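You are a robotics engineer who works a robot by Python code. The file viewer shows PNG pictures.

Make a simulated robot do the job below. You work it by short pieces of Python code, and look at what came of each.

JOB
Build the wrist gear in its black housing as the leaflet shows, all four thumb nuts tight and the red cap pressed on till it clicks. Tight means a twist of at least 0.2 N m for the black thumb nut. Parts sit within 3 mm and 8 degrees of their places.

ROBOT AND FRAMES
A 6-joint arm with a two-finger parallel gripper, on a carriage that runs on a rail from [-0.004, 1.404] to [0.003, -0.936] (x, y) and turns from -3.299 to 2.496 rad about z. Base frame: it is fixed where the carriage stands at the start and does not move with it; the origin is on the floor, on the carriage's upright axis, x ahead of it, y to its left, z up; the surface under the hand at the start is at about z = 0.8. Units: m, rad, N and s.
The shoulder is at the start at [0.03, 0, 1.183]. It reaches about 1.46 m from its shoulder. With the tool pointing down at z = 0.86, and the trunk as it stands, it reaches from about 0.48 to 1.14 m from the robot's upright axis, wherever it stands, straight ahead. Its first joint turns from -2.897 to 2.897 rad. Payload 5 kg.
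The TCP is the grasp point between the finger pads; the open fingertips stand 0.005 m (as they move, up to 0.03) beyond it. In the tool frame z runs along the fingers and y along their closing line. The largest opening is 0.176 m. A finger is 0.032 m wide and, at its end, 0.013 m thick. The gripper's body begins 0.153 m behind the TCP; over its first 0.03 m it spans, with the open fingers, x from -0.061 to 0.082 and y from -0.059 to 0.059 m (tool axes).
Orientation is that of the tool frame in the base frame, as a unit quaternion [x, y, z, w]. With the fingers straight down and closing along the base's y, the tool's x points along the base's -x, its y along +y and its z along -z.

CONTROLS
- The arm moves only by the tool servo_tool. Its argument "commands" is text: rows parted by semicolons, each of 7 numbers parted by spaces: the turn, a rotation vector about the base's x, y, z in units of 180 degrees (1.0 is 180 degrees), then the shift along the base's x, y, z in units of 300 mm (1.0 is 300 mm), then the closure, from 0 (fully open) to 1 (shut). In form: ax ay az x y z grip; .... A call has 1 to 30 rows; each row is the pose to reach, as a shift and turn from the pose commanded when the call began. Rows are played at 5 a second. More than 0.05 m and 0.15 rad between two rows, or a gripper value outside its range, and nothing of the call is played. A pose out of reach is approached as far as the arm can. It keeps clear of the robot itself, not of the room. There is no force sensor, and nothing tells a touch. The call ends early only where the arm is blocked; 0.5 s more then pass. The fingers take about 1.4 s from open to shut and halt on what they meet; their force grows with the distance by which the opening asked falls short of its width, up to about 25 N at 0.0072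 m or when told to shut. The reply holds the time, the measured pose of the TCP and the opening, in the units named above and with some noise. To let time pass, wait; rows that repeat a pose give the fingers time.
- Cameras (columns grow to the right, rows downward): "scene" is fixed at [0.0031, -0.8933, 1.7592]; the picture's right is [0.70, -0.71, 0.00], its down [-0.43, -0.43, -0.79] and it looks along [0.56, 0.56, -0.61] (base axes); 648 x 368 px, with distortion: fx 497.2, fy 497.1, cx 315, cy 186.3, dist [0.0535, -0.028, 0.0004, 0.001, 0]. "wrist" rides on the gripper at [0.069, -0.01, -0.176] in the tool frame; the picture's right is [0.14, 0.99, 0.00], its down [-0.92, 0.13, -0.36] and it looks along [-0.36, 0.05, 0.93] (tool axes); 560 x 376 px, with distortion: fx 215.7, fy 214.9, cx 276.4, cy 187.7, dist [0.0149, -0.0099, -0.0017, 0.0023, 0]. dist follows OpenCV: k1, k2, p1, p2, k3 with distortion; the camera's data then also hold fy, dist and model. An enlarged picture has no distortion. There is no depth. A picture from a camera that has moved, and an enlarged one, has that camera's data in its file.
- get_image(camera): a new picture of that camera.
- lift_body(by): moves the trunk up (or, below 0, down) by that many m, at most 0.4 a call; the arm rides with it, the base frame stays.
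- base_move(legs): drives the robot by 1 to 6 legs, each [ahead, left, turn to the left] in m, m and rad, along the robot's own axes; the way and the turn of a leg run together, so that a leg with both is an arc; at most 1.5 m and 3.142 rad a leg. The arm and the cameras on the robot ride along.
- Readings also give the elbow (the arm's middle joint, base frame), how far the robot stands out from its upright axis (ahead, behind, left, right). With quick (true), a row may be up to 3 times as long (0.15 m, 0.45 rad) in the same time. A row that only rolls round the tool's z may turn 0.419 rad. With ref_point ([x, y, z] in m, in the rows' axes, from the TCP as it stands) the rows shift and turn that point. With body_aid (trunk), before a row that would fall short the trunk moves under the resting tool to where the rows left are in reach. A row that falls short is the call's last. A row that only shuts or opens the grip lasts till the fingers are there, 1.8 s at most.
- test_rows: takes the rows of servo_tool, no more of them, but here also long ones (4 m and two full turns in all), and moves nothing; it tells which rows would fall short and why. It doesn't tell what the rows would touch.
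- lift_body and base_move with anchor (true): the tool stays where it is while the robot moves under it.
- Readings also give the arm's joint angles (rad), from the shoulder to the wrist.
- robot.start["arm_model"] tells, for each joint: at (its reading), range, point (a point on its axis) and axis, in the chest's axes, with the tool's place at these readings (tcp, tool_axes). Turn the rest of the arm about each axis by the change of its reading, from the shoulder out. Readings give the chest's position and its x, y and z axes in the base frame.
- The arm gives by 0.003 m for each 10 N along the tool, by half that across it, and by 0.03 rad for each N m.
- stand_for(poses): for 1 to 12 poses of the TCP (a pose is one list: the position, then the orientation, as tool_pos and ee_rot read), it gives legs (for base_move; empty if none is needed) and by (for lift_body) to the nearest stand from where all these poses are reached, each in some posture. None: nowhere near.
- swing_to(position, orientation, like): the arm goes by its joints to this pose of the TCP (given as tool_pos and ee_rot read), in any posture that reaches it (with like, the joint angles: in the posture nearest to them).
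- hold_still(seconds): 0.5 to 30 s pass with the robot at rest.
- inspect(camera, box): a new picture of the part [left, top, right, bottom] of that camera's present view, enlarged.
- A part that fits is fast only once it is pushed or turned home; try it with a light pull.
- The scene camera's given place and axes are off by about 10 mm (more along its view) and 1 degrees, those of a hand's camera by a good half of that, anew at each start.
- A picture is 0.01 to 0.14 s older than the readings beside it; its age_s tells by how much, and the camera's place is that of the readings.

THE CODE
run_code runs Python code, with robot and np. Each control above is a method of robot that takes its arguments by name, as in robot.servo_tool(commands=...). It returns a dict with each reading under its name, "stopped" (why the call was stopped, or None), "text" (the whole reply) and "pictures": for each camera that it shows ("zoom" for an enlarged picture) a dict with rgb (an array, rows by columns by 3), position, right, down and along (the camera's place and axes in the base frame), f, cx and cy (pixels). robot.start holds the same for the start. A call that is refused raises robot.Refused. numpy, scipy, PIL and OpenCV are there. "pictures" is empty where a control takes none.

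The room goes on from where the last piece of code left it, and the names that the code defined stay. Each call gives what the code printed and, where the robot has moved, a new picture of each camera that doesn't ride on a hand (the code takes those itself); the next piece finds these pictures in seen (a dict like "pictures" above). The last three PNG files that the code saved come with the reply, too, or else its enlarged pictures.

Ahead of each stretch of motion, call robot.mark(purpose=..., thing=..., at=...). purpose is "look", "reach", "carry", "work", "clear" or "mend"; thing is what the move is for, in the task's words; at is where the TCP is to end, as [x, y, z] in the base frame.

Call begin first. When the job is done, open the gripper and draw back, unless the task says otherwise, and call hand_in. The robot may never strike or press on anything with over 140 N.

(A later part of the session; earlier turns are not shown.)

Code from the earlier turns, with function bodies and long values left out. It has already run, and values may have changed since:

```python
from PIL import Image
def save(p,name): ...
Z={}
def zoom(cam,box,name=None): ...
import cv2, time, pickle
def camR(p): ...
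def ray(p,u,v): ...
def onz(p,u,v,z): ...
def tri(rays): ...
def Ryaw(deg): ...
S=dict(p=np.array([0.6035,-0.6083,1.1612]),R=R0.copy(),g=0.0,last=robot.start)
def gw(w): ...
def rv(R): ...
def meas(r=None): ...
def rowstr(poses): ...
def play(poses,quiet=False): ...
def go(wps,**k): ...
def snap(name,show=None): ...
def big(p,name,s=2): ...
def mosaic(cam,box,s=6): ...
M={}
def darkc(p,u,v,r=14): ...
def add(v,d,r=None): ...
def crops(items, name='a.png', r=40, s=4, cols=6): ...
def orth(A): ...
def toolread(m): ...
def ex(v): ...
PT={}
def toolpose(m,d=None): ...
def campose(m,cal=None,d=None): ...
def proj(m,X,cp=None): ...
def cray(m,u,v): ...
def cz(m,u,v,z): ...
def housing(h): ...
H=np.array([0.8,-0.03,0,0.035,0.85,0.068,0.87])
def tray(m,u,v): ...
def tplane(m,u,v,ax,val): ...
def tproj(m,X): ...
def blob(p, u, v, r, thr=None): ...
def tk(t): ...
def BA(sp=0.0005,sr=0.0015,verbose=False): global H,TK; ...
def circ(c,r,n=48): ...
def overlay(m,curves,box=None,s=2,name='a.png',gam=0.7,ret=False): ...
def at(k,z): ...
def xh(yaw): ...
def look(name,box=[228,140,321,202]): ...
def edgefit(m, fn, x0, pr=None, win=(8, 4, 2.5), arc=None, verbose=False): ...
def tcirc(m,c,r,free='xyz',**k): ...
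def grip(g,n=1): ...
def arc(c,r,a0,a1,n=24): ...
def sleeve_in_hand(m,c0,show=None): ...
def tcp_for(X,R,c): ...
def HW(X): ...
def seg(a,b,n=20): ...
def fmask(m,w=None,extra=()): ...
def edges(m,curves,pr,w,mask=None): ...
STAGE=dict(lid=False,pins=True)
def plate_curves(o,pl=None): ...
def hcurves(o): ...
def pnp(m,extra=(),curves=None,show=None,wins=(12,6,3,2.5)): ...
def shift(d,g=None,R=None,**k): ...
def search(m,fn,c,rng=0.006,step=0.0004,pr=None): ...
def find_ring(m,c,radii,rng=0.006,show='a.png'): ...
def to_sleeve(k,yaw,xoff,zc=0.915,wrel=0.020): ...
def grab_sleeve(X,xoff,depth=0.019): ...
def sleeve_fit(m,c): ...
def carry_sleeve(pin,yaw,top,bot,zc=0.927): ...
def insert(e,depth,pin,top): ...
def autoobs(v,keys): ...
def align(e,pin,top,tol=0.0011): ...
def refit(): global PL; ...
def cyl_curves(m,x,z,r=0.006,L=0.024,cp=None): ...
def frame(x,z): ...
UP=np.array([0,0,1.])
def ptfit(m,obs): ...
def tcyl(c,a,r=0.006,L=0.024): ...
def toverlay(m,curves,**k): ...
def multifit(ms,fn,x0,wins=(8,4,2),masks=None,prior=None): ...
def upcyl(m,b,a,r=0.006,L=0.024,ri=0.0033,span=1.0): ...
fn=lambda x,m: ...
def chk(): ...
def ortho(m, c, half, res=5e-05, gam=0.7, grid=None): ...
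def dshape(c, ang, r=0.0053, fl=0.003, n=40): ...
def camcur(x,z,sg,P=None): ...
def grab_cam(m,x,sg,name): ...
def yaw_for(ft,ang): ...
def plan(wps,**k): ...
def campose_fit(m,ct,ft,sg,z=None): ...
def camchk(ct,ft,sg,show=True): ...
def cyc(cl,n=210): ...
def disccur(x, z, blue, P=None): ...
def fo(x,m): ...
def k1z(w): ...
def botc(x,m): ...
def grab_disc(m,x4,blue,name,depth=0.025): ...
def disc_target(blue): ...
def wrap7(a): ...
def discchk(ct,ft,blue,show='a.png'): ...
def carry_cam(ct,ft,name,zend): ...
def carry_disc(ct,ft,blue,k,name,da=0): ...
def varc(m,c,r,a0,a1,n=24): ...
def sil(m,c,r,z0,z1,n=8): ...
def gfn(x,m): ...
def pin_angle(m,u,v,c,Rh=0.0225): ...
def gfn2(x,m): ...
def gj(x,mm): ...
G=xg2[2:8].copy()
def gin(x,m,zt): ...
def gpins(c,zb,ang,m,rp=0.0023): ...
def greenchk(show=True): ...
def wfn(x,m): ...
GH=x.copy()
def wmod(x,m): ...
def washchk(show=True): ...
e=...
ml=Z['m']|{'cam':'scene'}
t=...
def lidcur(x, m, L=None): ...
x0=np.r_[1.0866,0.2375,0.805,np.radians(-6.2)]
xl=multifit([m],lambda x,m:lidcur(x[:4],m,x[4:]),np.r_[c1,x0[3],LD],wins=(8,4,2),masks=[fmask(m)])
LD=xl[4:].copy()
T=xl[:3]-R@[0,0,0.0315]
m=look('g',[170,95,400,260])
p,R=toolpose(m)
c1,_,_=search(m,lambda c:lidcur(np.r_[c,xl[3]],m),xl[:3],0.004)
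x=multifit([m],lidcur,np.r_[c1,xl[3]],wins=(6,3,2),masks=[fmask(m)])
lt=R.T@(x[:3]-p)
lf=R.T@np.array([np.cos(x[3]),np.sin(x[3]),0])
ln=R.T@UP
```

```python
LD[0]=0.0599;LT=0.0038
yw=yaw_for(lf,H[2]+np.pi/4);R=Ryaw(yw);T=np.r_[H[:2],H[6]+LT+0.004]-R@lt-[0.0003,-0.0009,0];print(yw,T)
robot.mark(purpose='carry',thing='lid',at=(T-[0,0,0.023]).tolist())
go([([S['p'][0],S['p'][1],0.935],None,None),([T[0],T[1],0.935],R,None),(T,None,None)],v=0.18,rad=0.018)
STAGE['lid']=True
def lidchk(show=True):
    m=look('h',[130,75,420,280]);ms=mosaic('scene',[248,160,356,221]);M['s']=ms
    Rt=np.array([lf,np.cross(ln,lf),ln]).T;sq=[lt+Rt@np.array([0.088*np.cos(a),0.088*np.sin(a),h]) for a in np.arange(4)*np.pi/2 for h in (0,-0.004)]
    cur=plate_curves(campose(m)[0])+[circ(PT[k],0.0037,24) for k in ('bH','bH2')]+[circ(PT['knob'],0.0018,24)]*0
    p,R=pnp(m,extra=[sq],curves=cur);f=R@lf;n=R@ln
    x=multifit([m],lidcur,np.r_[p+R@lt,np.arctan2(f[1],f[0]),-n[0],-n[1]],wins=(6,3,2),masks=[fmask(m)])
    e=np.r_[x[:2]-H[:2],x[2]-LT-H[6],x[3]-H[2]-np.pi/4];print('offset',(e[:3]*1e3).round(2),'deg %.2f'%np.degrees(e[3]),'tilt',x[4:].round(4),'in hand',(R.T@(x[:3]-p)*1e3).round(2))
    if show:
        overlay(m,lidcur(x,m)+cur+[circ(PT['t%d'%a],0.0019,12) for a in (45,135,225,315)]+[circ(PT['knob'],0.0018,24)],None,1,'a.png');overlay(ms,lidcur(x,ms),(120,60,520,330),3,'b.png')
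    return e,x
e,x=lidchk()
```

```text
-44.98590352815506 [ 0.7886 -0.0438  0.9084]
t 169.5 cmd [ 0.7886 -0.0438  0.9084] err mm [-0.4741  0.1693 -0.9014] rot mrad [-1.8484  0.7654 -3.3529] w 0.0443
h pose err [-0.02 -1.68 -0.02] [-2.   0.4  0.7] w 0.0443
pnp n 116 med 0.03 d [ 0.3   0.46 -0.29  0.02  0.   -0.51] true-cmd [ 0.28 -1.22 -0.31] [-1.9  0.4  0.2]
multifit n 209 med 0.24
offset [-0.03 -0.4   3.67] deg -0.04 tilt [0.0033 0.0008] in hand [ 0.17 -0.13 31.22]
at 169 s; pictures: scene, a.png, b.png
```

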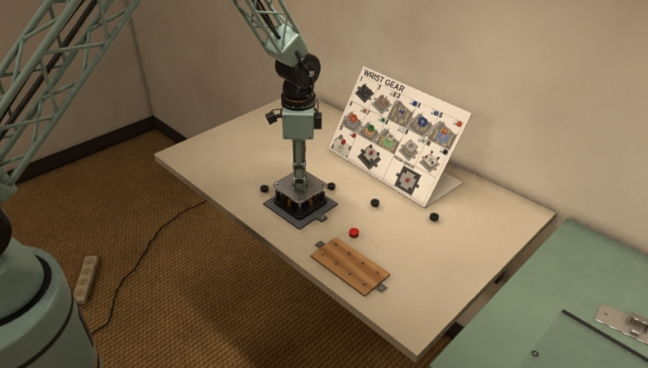

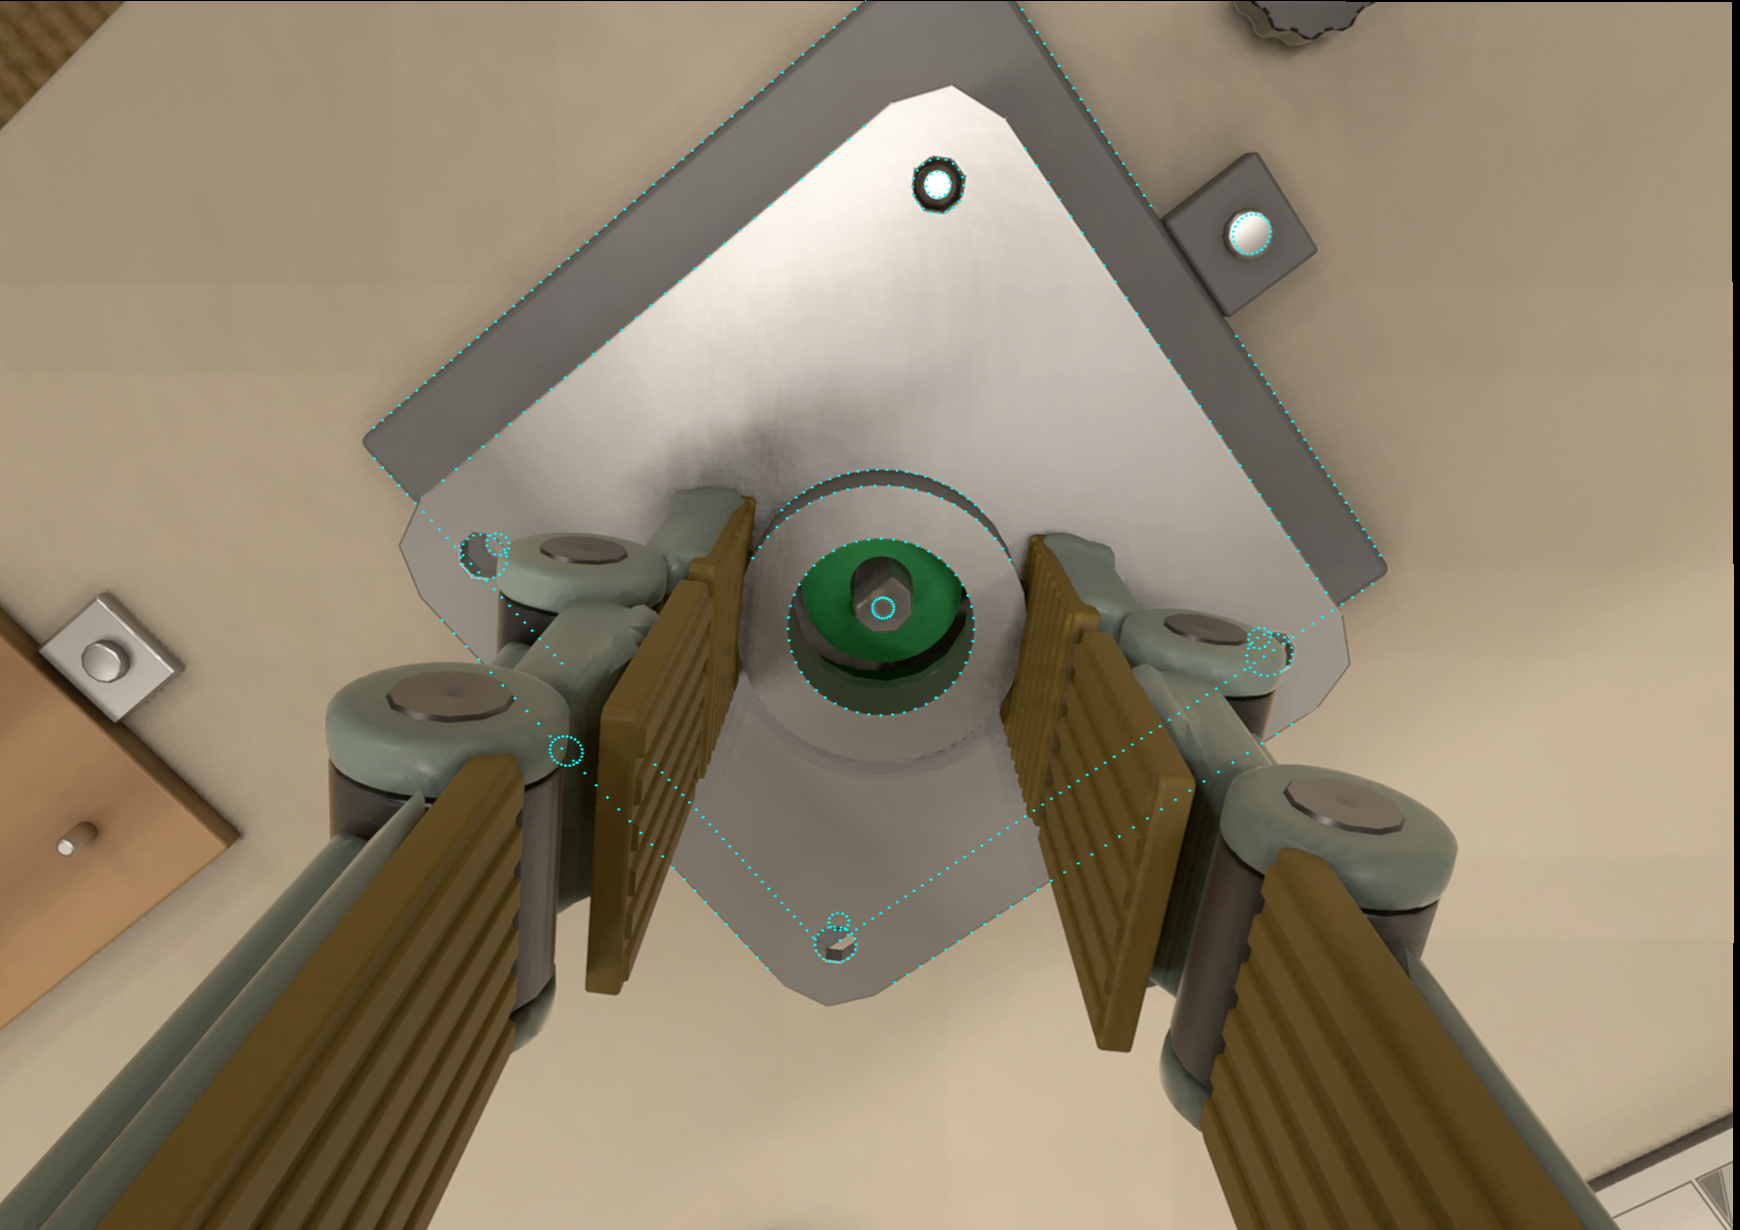

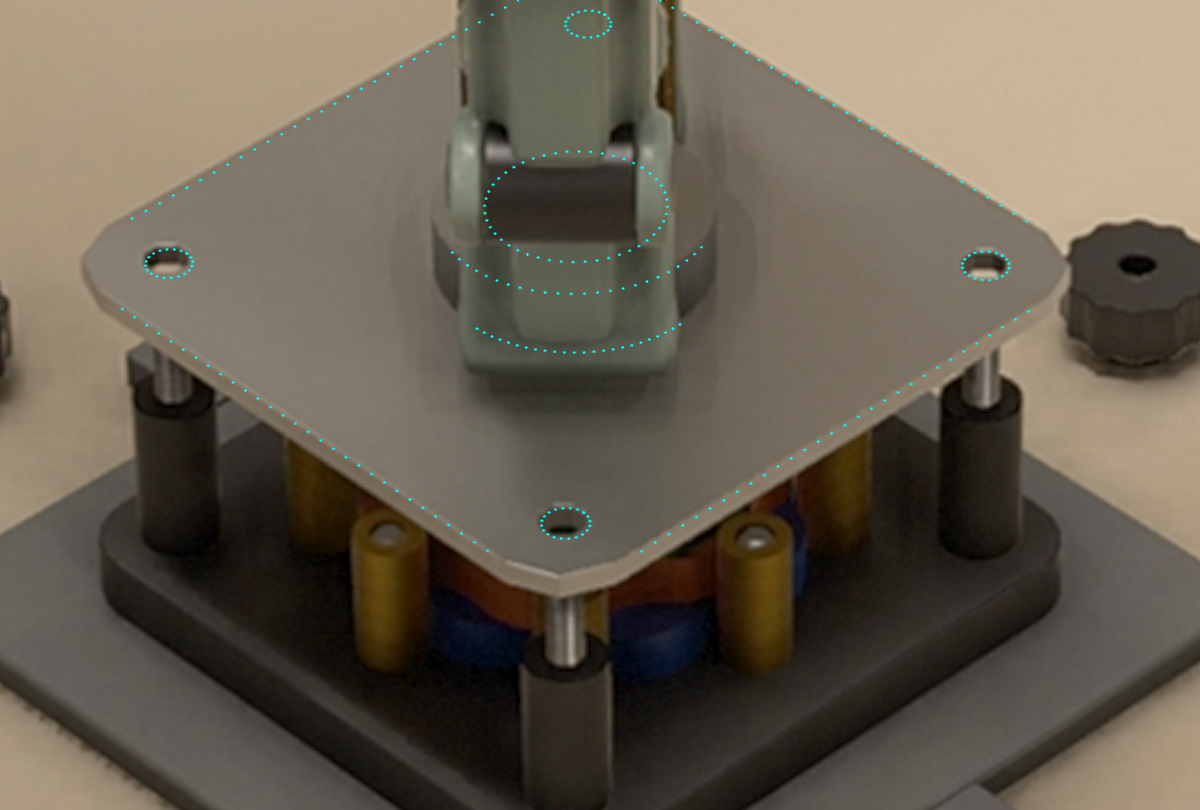

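```python
z0=e[2];shift([0,0.0001,-0.0095],v=0.025);e,x=lidchk(False)
if z0-e[2]>0.0082 and np.abs(x[4:]).max()<0.015:
    shift([0,0,-0.0188-e[2]],v=0.035);e,x=lidchk()
```

```text
t 170.6 cmd [ 0.7886 -0.0437  0.8989] err mm [ 0.5259 -0.2307  1.4986] rot mrad [ 0.4477  6.3106 -3.3528] w 0.0443
h pose err [ 2.55 -2.18  1.96] [-3.4  3.8  0.2] w 0.0443
pnp n 117 med 0.02 d [-1.37  0.84  0.26  0.13  0.37 -0.32] true-cmd [ 1.18 -1.34  2.21] [-3.3  4.2 -0.1]
multifit n 209 med 0.25
offset [ 0.74 -0.45 -3.28] deg -0.06 tilt [-0.0016  0.0001] in hand [ 0.18 -0.13 31.2 ]
at 171 s; pictures: scene, 960_zoom.png, 961_zoom.png, 962_zoom.png
```

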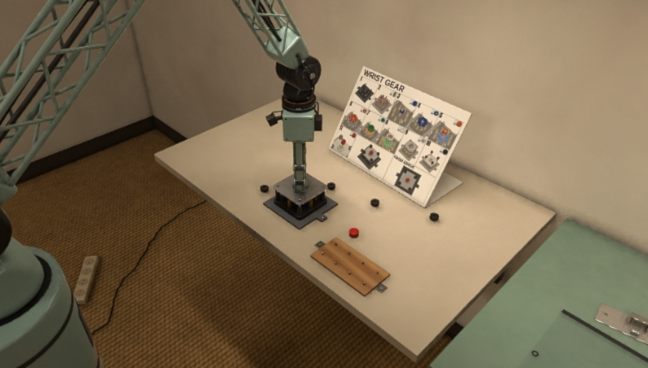

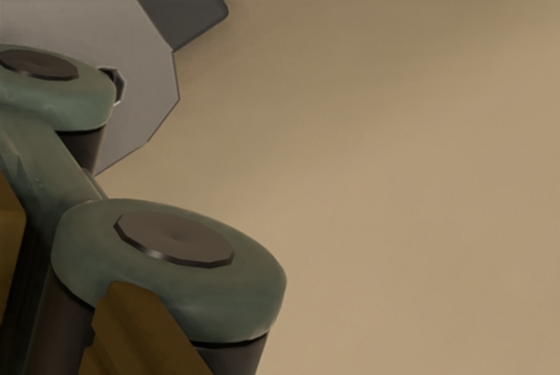

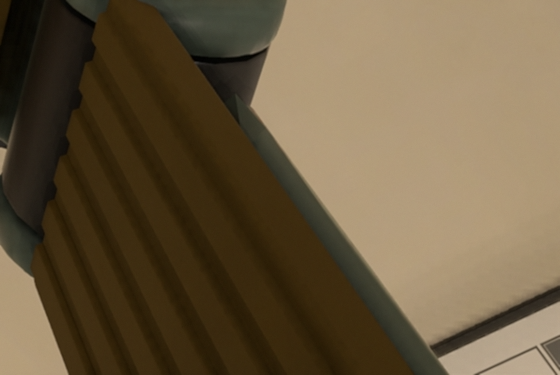

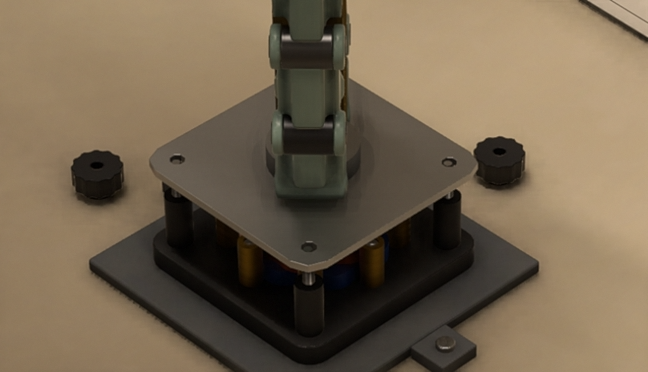

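```python
m=M['h'];xh_=multifit([m],lambda q,m:[arc([q[0],q[1],GH[2]],G[1],235,395,30),circ([q[0],q[1],GH[2]],G[2],24)],GH[:2],wins=(6,3,2));print('hub',(xh_-H[:2])*1e3)
overlay(m,[circ(np.r_[xh_,GH[2]],G[1],40),circ(x[:3]-[0,0,LT],LD[4],60)],(760,510,1000,740),4,gam=0.5)
```

```text
multifit n 52 med 0.25
hub [-0.2572 -0.0727]
at 171 s; pictures: a.png
```

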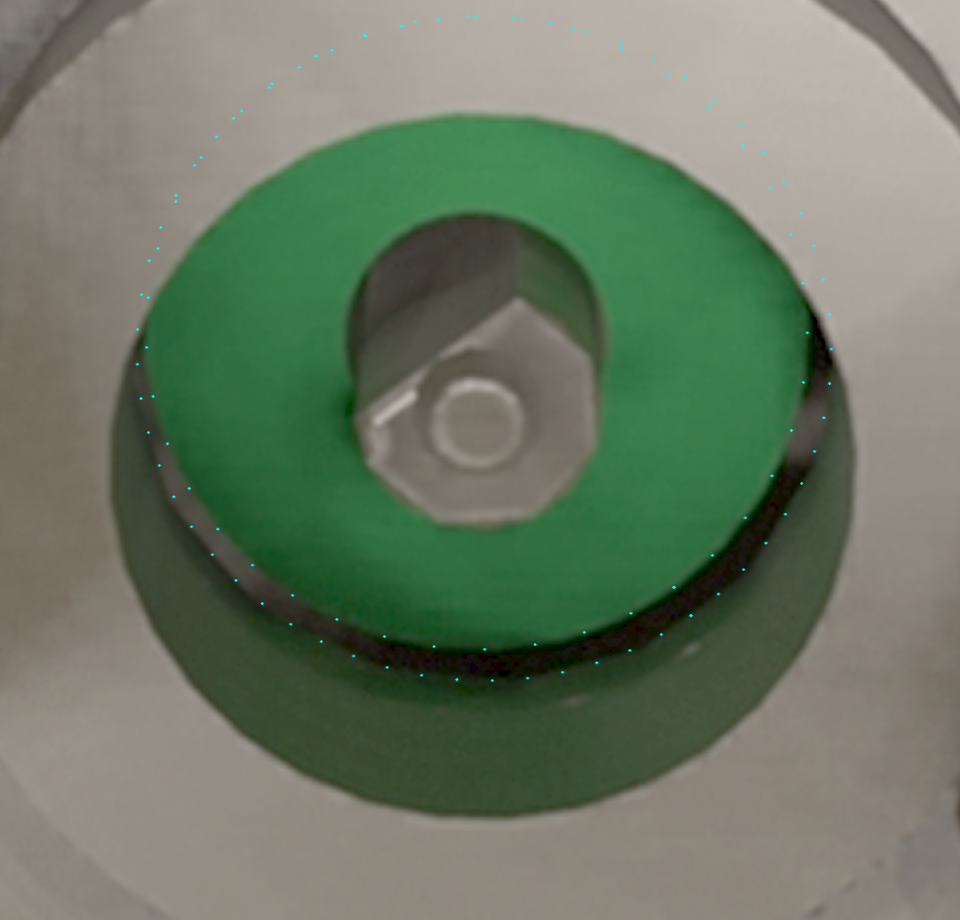

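```python
robot.mark(purpose='carry',thing='lid',at=(S['p']-[0,0,0.014]).tolist())
shift([-0.0009,0.0003,0.0005],v=0.015);e,x=lidchk(False)
if np.hypot(*(e[:2]-(xh_-H[:2])))<0.0007:
    z0=e[2];shift([0,0,-0.004],v=0.02);e,x=lidchk()
```

```text
t 171.3 cmd [ 0.7877 -0.0434  0.8994] err mm [0.3259 0.5693 0.2986] rot mrad [-2.9299  3.3773 -0.7387] w 0.0443
h pose err [ 1.04 -1.06  0.15] [-2.8  1.6  0.1] w 0.0443
pnp n 119 med 0.02 d [-0.02  0.28 -0.04 -0.01  0.1   0.28] true-cmd [ 1.02 -0.78  0.11] [-2.8  1.7  0.4]
multifit n 211 med 0.24
offset [-0.24  0.41 -4.91] deg -0.05 tilt [0.0008 0.0004] in hand [ 0.17 -0.13 31.21]
t 172.2 cmd [ 0.7877 -0.0434  0.8954] err mm [0.3259 0.9693 0.0986] rot mrad [ 0.4475  6.3072 -0.7387] w 0.0443
h pose err [ 1.05 -2.06 -0.51] [-1.  5.  0.] w 0.0443
pnp n 116 med 0.24 d [-0.02  1.33  0.16  0.28  0.02  0.09] true-cmd [ 1.03 -0.73 -0.35] [-0.8  5.   0.1]
multifit n 202 med 0.24
offset [-0.32  0.52 -9.36] deg -0.08 tilt [-0.0022  0.0022] in hand [ 0.16 -0.13 31.21]
at 172 s; pictures: scene, a.png, b.png
```

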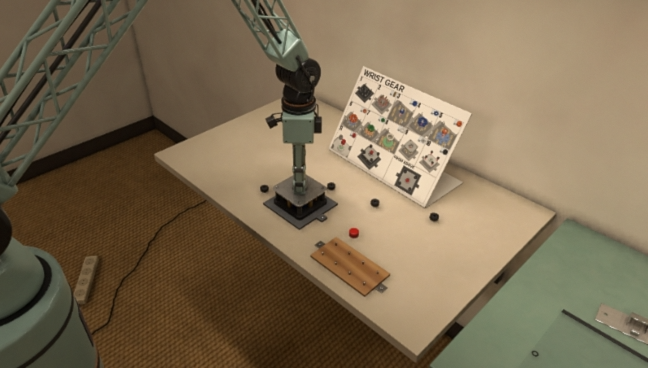

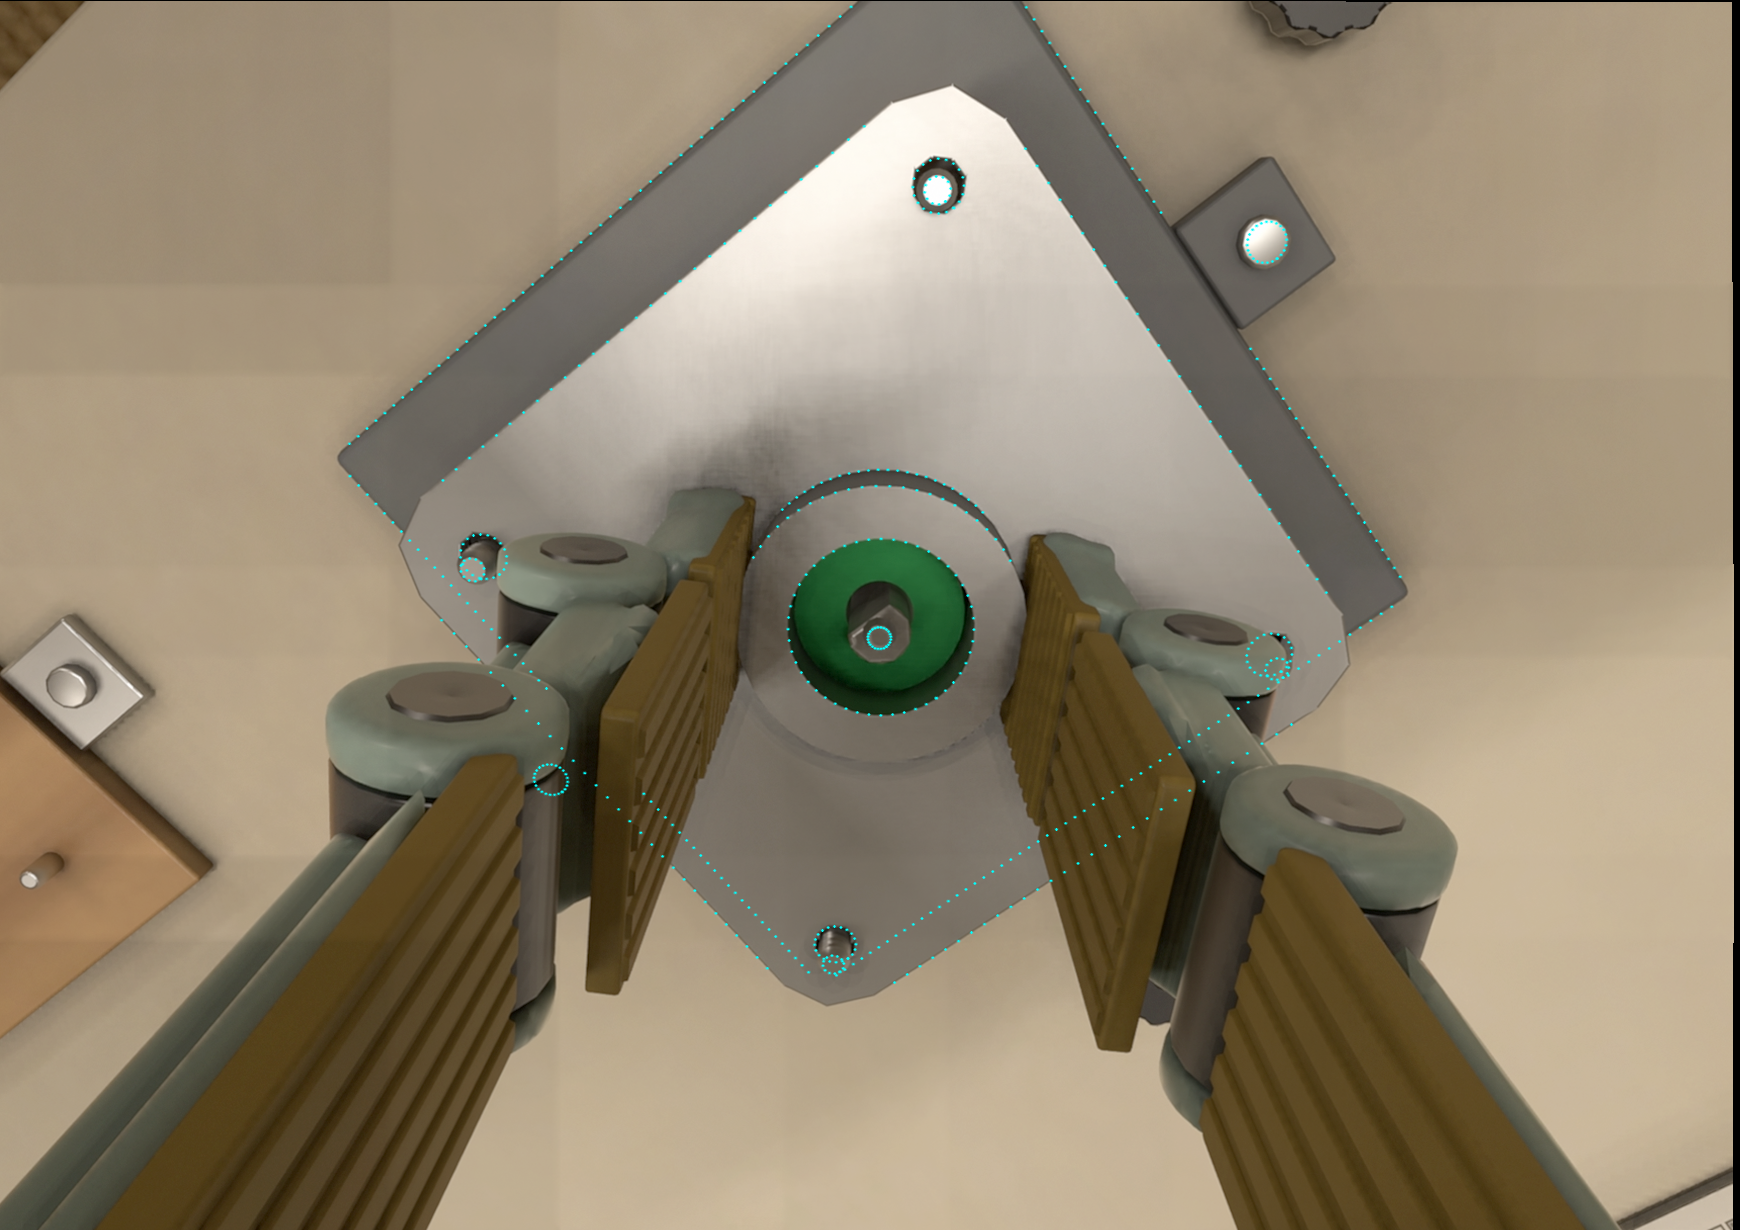

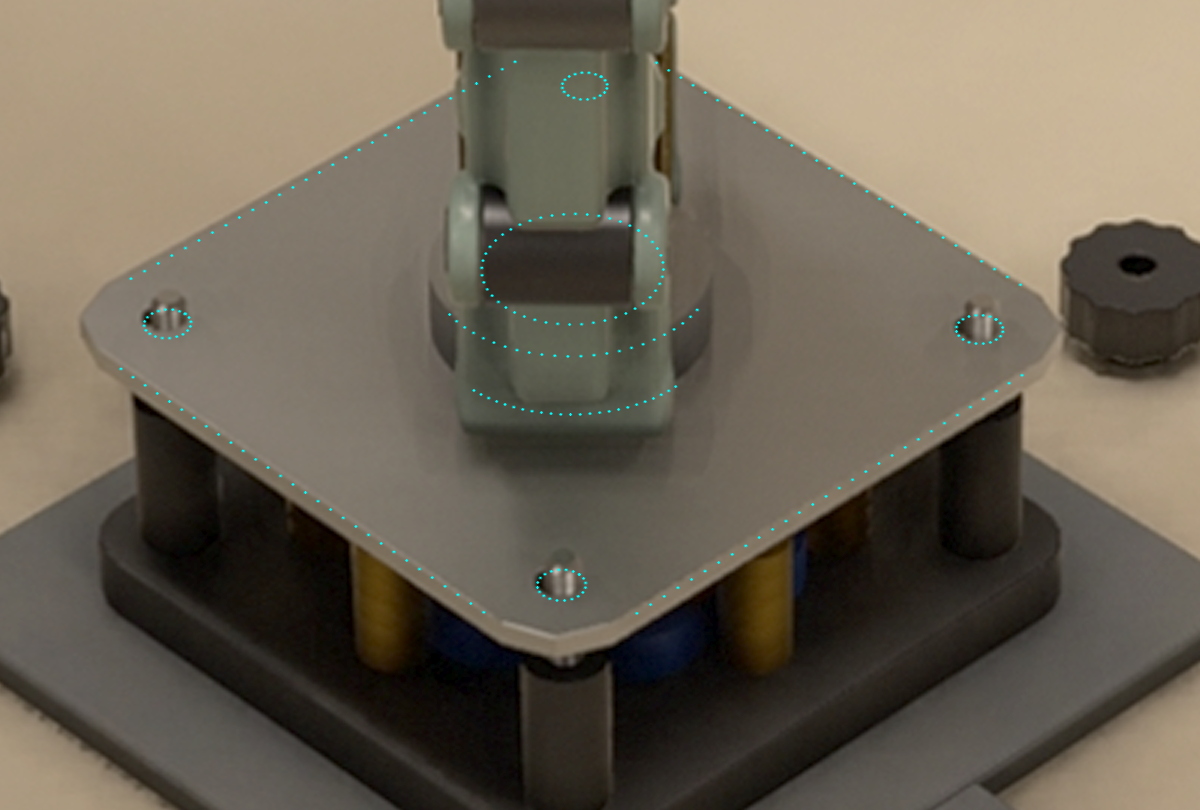

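```python
shift([0,-0.0001,-0.0100],v=0.03);e,x=lidchk(False);print(e);XL=x.copy()
ms=M['s'];a=overlay(ms,[],(440,95,560,215),5,gam=0.45,ret=True);b=overlay(M['v10'],[],(1090,385,1250,545),600/160,gam=0.45,ret=True)
c=ortho(M['v5'],PT['nD'],0.018,0.00006,gam=0.45,grid=0.002)
Image.fromarray(np.hstack([a,b,c[:600]])).save('a.png');big(ms,'b.png');print({k:PT[k] for k in ('nA','nB','nC','nD')})
```

```text
t 173.3 cmd [ 0.7877 -0.0435  0.8854] err mm [0.3259 1.4693 0.0986] rot mrad [-2.6124 -1.0825 -0.7387] w 0.0443
h pose err [-0.06 -0.86  0.47] [-3.8 -1.4  1.6] w 0.0443
pnp n 115 med 0.24 d [ 0.97  0.36 -0.46 -0.02 -0.06  0.  ] true-cmd [ 0.91 -0.5   0.  ] [-3.8 -1.5  1.6]
multifit n 209 med 0.25
offset [ -0.24   0.53 -18.96] deg -0.03 tilt [ 0.0045 -0.    ] in hand [ 0.15 -0.15 31.16]
[-0.0002  0.0005 -0.019  -0.0005]
Traceback (most recent call last):
  File "code91", line 5, in <module>
    Image.fromarray(np.hstack([a,b,c[:600]])).save('a.png');big(ms,'b.png');print({k:PT[k] for k in ('nA','nB','nC','nD')})
                    ~~~~~~~~~^^^^^^^^^^^^^^^
ValueError: all the input array dimensions except for the concatenation axis must match exactly, but along dimension 0, the array at index 0 has size 600 and the array at index 2 has size 599
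at 173 s; pictures: scene, 1016_zoom.png, 1017_zoom.png, 1018_zoom.png
```

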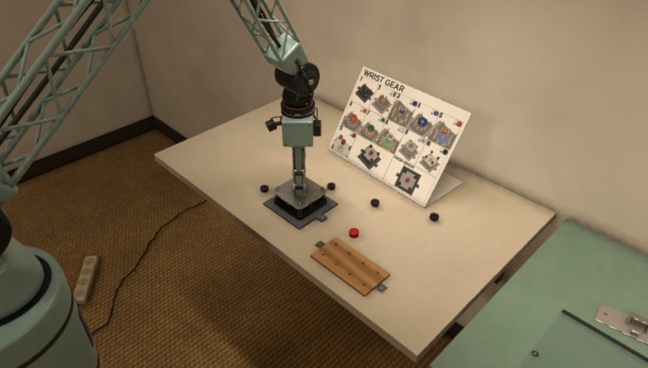

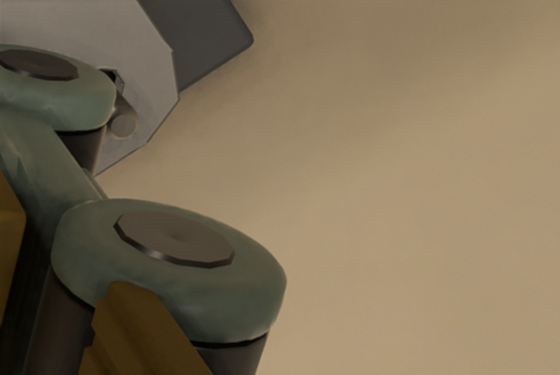

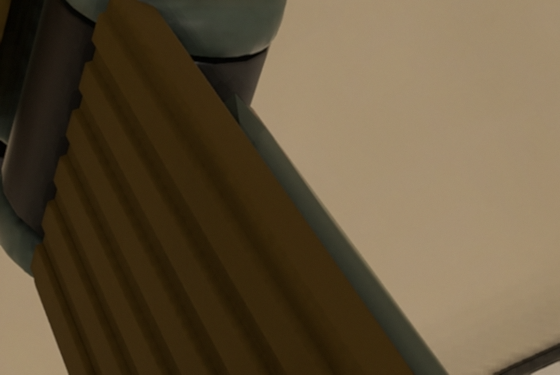

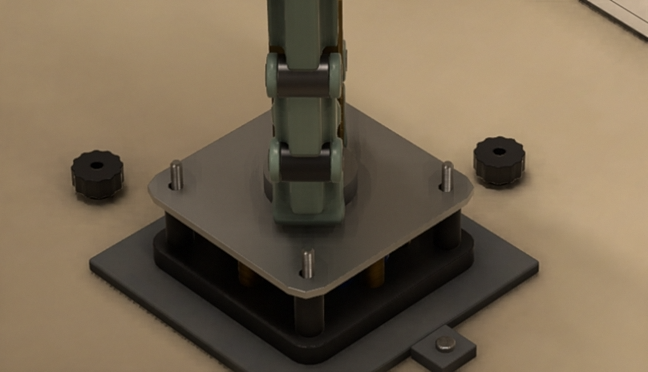

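```python
Image.fromarray(np.hstack([a,b,cv2.resize(c,(600,600))])).save('a.png');print({k:PT[k] for k in ('nA','nB','nC','nD')})
```

```text
{'nA': array([ 0.9458, -0.2022,  0.8166]), 'nB': array([ 1.0182, -0.362 ,  0.8166]), 'nC': array([0.7541, 0.0815, 0.8166]), 'nD': array([ 0.9106, -0.0549,  0.8166])}
at 173 s; pictures: a.png
```

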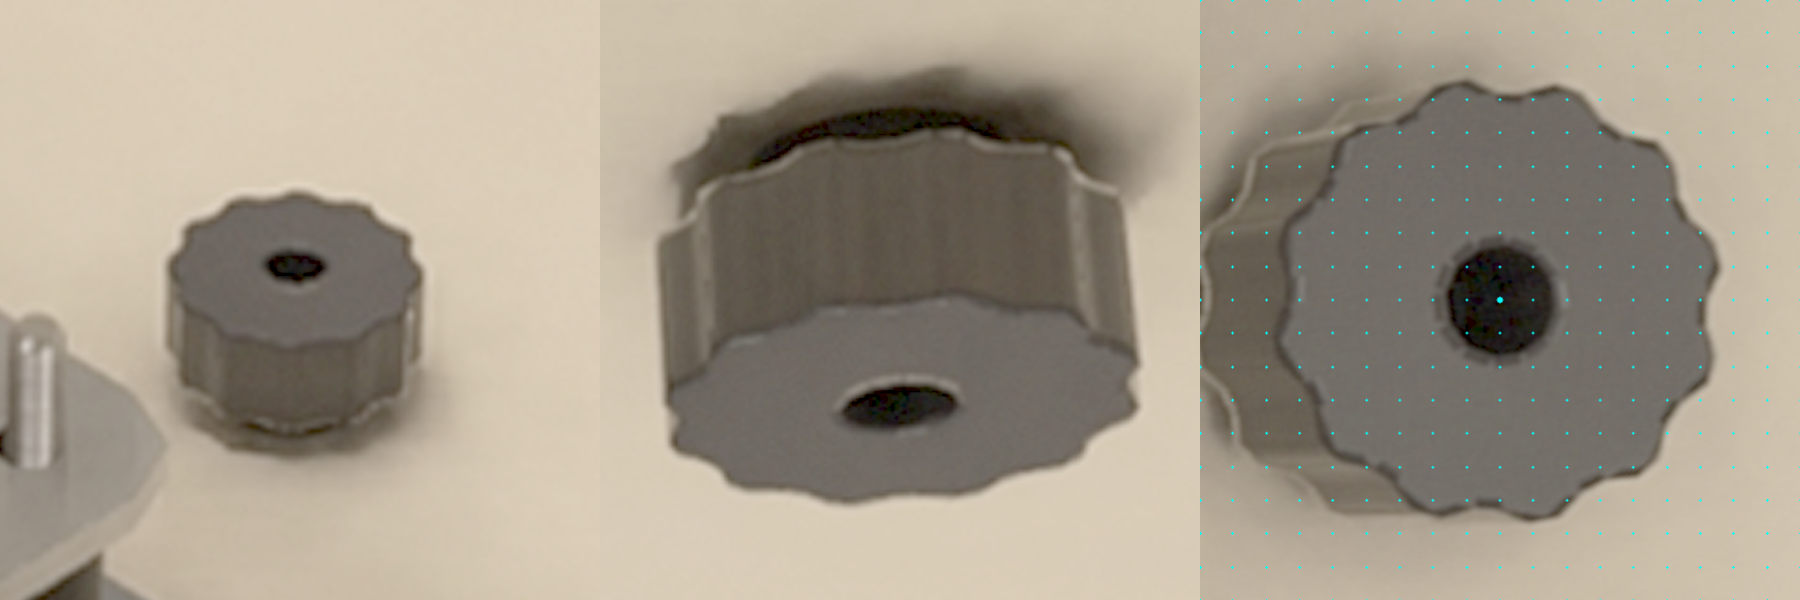

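```python
def nutcur(x,m=None,z=None):
    c=np.array([x[0],x[1],x[3] if z is None else z]);t=np.linspace(0,2*np.pi,145);r=NR[0]+NR[1]*np.cos(12*(t-x[2]))
    return [c+np.stack([r*np.cos(t),r*np.sin(t),0*t],1),circ(c,0.00325,24)]
NR=[0.0128,0.0005]
def nutphase(ms,c,masks=None):
    # phase of the ridges by trying all
    best=None
    for a in np.radians(np.arange(0,30,5)):
        sc=np.mean([search(m,lambda q:nutcur([q[0],q[1],a,c[2]]),c,0.0012,0.0003)[1] for m in ms])
        if best is None or sc>best[0]: best=(sc,a)
    return best[1]
NP={}
for k,vs in dict(nD=['v5'],nC=['v5'],nA=['v1','v10'],nB=['v1']).items():
    ms=[M[v] for v in vs[:1]];a=nutphase(ms,PT[k]);x=multifit(ms,lambda x,m:nutcur(x,z=PT[k][2]),np.r_[PT[k][:2],a],wins=(3,2));NP[k]=x[2];print(k,x,np.degrees(x[2])%30)
def nutyaw(k,near): 
    y=np.degrees(NP[k])+15-90;return y+30*np.round((near-y)/30)
def goyaw(wps,**k):
    # waypoints (p,yaw,g); yaw is followed continuously, also past half a turn
    out=[];cur=(S['p'],YAW[0],S['g'])
    for p,y,g in wps:
        p=cur[0] if p is None else np.array(p,float);y=cur[1] if y is None else y;g=cur[2] if g is None else g
        n=int(abs(y-cur[1])//170)+1
        for i in range(1,n+1): out.append((cur[0]+(p-cur[0])*i/n,Ryaw(cur[1]+(y-cur[1])*i/n),cur[2]+(g-cur[2])*i/n))
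        cur=(p,y,g)
    ps=plan(out,**k);YAW[0]=cur[1];return play_long(ps)
def play_long(ps,quiet=False):
    # split so that no row of a call is turned by half a turn or more from the call's start
    i=0
    while i<len(ps):
        j=i;tot=0;Rl=S['R']
        while j<len(ps) and j-i<30:
            tot+=np.linalg.norm(rv(ps[j][1]@Rl.T));Rl=ps[j][1]
            if tot>3.1: break
            j+=1
        r=play(ps[i:j],quiet=quiet or j<len(ps));i=j
        if r['stopped']: break
    return r
YAW=[float(np.degrees(np.arctan2(-S['R'][1,0],-S['R'][0,0])))];print(YAW)
def to_nut(k,near,wrel,thing):
    yw=nutyaw(k,near);T=np.r_[PT[k][:2],PT[k][2]+0.018+0.024]
    robot.mark(purpose='clear',thing=thing,at=[S['p'][0],S['p'][1],0.92])
    if wrel: play([(S['p'],S['R'],gw(wrel))],quiet=True)
    robot.mark(purpose='reach',thing='black thumb nut',at=(T-[0,0,0.024]).tolist())
    goyaw([([S['p'][0],S['p'][1],0.932],None,None),([T[0],T[1],0.925],yw,gw(0.042)),(T,None,None)],v=0.22,w=0.7,rad=0.02)
    m=look('gn',[210,125,345,215]);c1,sc,md=search(m,lambda q:nutcur([q[0],q[1],NP[k],q[2]]),PT[k],0.006)
    x=multifit([m],lambda x,m:nutcur(x,z=PT[k][2]),np.r_[c1[:2],NP[k]],wins=(3,2),masks=[fmask(m)]);print(x,(x[:2]-PT[k][:2])*1e3,np.degrees(x[2]-NP[k]),sc/md)
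    overlay(m,nutcur(x,z=PT[k][2]),None,1.5,gam=0.5);return np.r_[x,PT[k][2]],sc/md
xn,q=to_nut('nD',56,0.054,'lid')
M['s']=mosaic('scene',[248,168,356,229]);big(M['s'],'b.png')
```

```text
multifit n 164 med 0.25
nD [ 0.9106 -0.055   0.2088] 11.961214080976857
multifit n 162 med 0.25
nC [0.7542 0.0814 0.4008] 22.962237697436745
multifit n 167 med 0.23
nA [ 0.9455 -0.2022  0.1636] 9.374682105954422
multifit n 166 med 0.24
nB [ 1.0179 -0.3618  0.1062] 6.08426347391439
[-44.98590352815507]
t 178.3 cmd [ 0.9106 -0.0549  0.8586] err mm [-1.0585  1.7373 -1.183 ] rot mrad [-0.8045 -2.7125  2.936 ] w 0.0424
gn pose err [-0.7   0.3  -1.27] [-1.9 -3.6  3.3] w 0.0424
multifit n 152 med 0.62
[ 0.9099 -0.0552  0.2057] [-0.6991 -0.3125] -0.1731548140906214 3.9517924801951447
at 178 s; pictures: scene, a.png, b.png
```

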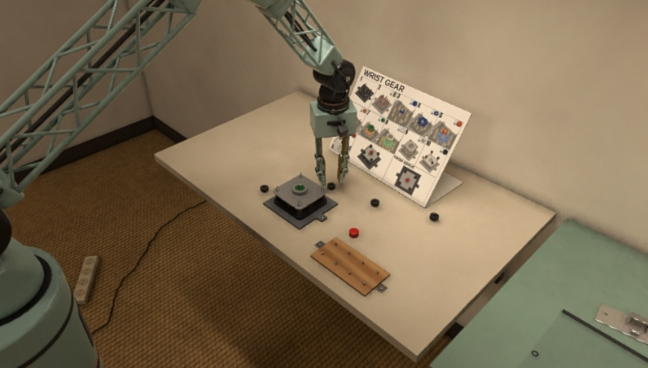

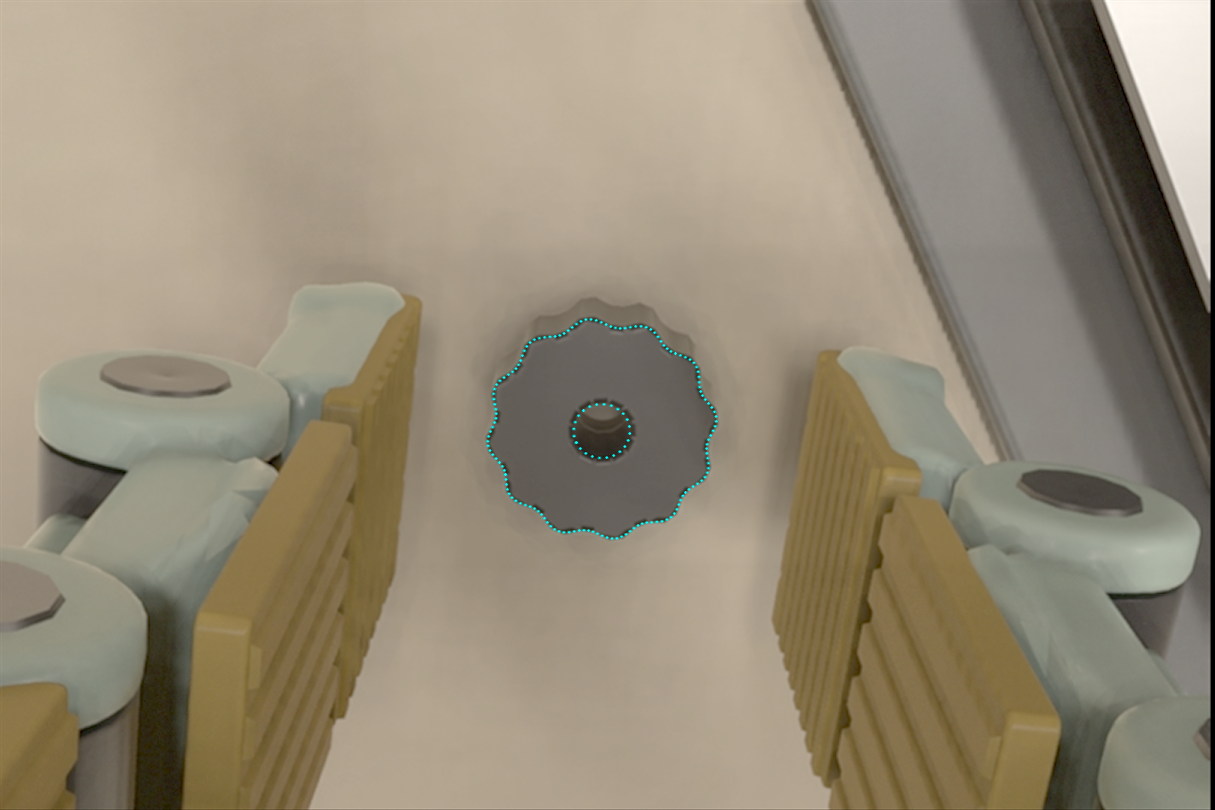

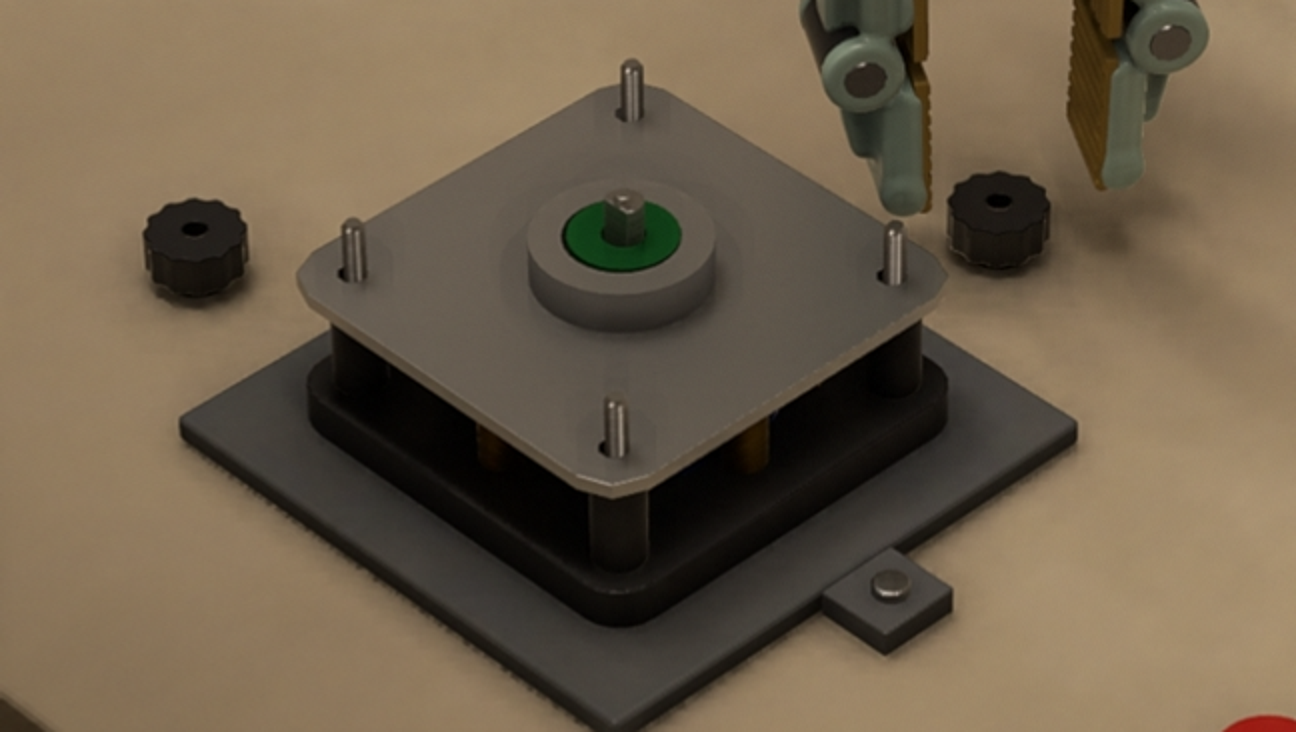

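```python
def nut_in_hand(m,c,ph,z=None):
    p,R=toolpose(m);X=p+R@c;f=R@np.array([np.cos(ph),np.sin(ph),0]);a=np.arctan2(f[1],f[0]);best=None
    for da in np.radians([-10,-5,0,5,10,15]):
        c1,sc,_=search(m,lambda q:nutcur([q[0],q[1],a+da,q[2]]),X,0.0021,0.0003)
        if best is None or sc>best[0]: best=(sc,c1,a+da)
    x=multifit([m],lambda x,m:nutcur(x,z=X[2]),np.r_[best[1][:2],best[2]],wins=(3,2),masks=[fmask(m)])
    c2=R.T@(np.r_[x[:2],X[2]]-p);f=R.T@np.array([np.cos(x[2]),np.sin(x[2]),0]);ph2=np.arctan2(f[1],f[0]);ph2=ph+(ph2-ph+np.pi/12)%(np.pi/6)-np.pi/12
    return c2,ph2,np.r_[x,X[2]]
def grab_nut(xn):
    m=M['gn'];p,R=toolpose(m);X=xn[[0,1,3]];T=X-R@[0,0,0.018];f=R.T@np.array([np.cos(xn[2]),np.sin(xn[2]),0]);ph=np.arctan2(f[1],f[0])
    shift(T-p,v=0.07,g=gw(0.036))
    m=look('g',[220,140,335,203]);p,R=toolpose(m);c=np.array([0,0,p[2]-xn[3]]);c,ph,x=nut_in_hand(m,c,ph);print('before closing',(c*1e3).round(2))
    if abs(c[0])>0.0007: shift(R@[c[0]*0.8,0,0],v=0.02);c[0]=0
    grip(1.0)
    m=look('g',[220,140,335,203]);c[1]=0;c,ph,x=nut_in_hand(m,c,ph);print('in hand',(c*1e3).round(2),np.degrees(ph)%30);overlay(m,nutcur(x),None,1.5,'c.png',gam=0.5);return c,ph
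NUTS=set()
def lcurves(m):
    o=campose(m,d=np.zeros(6))[0];out=[]
    for c in plate_curves(o):
        t=(XL[2]-c[:,2])/(o[2]-c[:,2]);q=c+(o-c)*t[:,None];t2=(XL[2]-0.036-c[:,2])/(o[2]-c[:,2]);vis=np.abs(q[:,:2]-H[:2]).max(1)>0.064
        for k in NUTS:
            for zz in (0.858,0.870):
                qq=c+(o-c)*((zz-c[:,2])/(o[2]-c[:,2]))[:,None];vis&=np.linalg.norm(qq[:,:2]-PT[k][:2],axis=1)>0.016
        idx=np.where(vis)[0]
        for run in np.split(idx,np.where(np.diff(idx)>1)[0]+1):
            if len(run)>3: out.append(c[run])
    out+=[circ(PT['t%d'%a],0.0019,16) for a in (45,135,225,315) if 't%d'%a not in NUTS]+[circ(PT['knob'],0.0018,16)]
    for k in ('bH','bH2'):
        q=PT[k]+(o-PT[k])*(XL[2]-PT[k][2])/(o[2]-PT[k][2])
        if np.abs(q[:2]-H[:2]).max()>0.068: out.append(circ(PT[k],0.0038,20))
    return out
def nutchk(c,ph,stud,show=True,sc=True):
    m=look('h',[130,85,420,300]);cur=lcurves(m);p,R=pnp(m,extra=[circ(c+[0,0,h],0.015) for h in (0,0.016)],curves=cur)
    c2,ph2,x=nut_in_hand(m,c,ph);e=np.r_[x[:2]+(R@[0,0,0.016])[:2]*0.5-PT[stud][:2],x[3]-0.0158-XL[2]]
    print('offset',(e*1e3).round(2),'in hand',(c2*1e3).round(2),'turned in hand %.1f'%np.degrees(ph2-ph))
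    if show: overlay(m,cur+nutcur(x),None,1,'a.png')
    if sc:
        ms=mosaic('scene',[248,160,356,221]);M['s']=ms;u,v=proj(ms,PT[stud]);overlay(ms,[],(u-90,v-90,u+90,v+70),4,'b.png',gam=0.55)
    return e,c2,ph2
def carry_nut(c,stud,yw=160):
    R=Ryaw(yw);T=PT[stud]+[0,0,0.0158+0.004]-R@c-[0.0008,-0.0005,0]
    robot.mark(purpose='carry',thing='black thumb nut',at=(T-[0,0,0.015]).tolist())
    goyaw([([S['p'][0],S['p'][1],0.932],None,None),([T[0],T[1],0.932],yw,None),(T,None,None)],v=0.2,w=0.7,rad=0.018)
nc,ph=grab_nut(xn)
carry_nut(nc,'t45');print(S['last']['text'])
e,c2,ph2=nutchk(nc,ph,'t45')
```

```text
t 179.6 cmd [ 0.9105 -0.0555  0.8359] err mm [-0.199   1.5137 -1.0551] rot mrad [-0.8045 -2.7125  2.936 ] w 0.0364
g pose err [ 0.54  1.43 -0.99] [-1.5 -4.4  2.5] w 0.0364
multifit n 138 med 0.58
before closing [ 0.35 -0.04 18.28]
t 180.4 cmd [ 0.9105 -0.0555  0.8359] err mm [-0.199   1.5137 -1.2551] rot mrad [-0.8045 -2.7125  2.936 ] w 0.0258
g pose err [ 0.63  1.42 -1.2 ] [-1.5 -4.3  2.5] w 0.0258
multifit n 82 med 0.38
in hand [ 0.27 -0.29 18.28] 15.311693300575627
t 184.5 cmd [0.8339 0.0026 0.9075] err mm [-0.4359  2.4826 -0.3863] rot mrad [ 4.2874  1.2753 -6.8838] w 0.0258
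t: 184.5
tool_pos: [0.8335, 0.0051, 0.9071]
ee_rot: [0.984, -0.177, -0.001, -0.002]
grip_width: 0.0258
joint angles: [-0.003, 0.805, 0.0, 1.731, 0.005, 0.609, -2.786]
elbow: [0.5301, 0.0013, 1.6017]
joints allow a turn about the tool's z of: [5.76, -0.175]
trunk travel left (down, up): [-0.15, 0.2]
robot x, y, heading: [0.0013, -0.0059, -0.007]
stands out: [0.921, 0.247, 1.635, 1.166]
chest position: [-0.0007, 0.0002, 1.1829]
chest axes: [[1.0, 0.0, 0.0], [0.0, 1.0, 0.0], [0.0, 0.0, 1.0]]
h pose err [-2.3   0.69 -0.17] [ 4.1  4.7 -5.5] w 0.0258
pnp n 76 med 0.28 d [ 1.58 -0.38  0.47 -0.23 -0.03  0.18] true-cmd [-0.72  0.31  0.3 ] [ 3.9  4.7 -5.3]
multifit n 115 med 0.60
offset [-1.34  0.79 19.46] in hand [ 0.59 -0.28 18.28] turned in hand 0.5
at 184 s; pictures: scene, c.png, a.png, b.png
```

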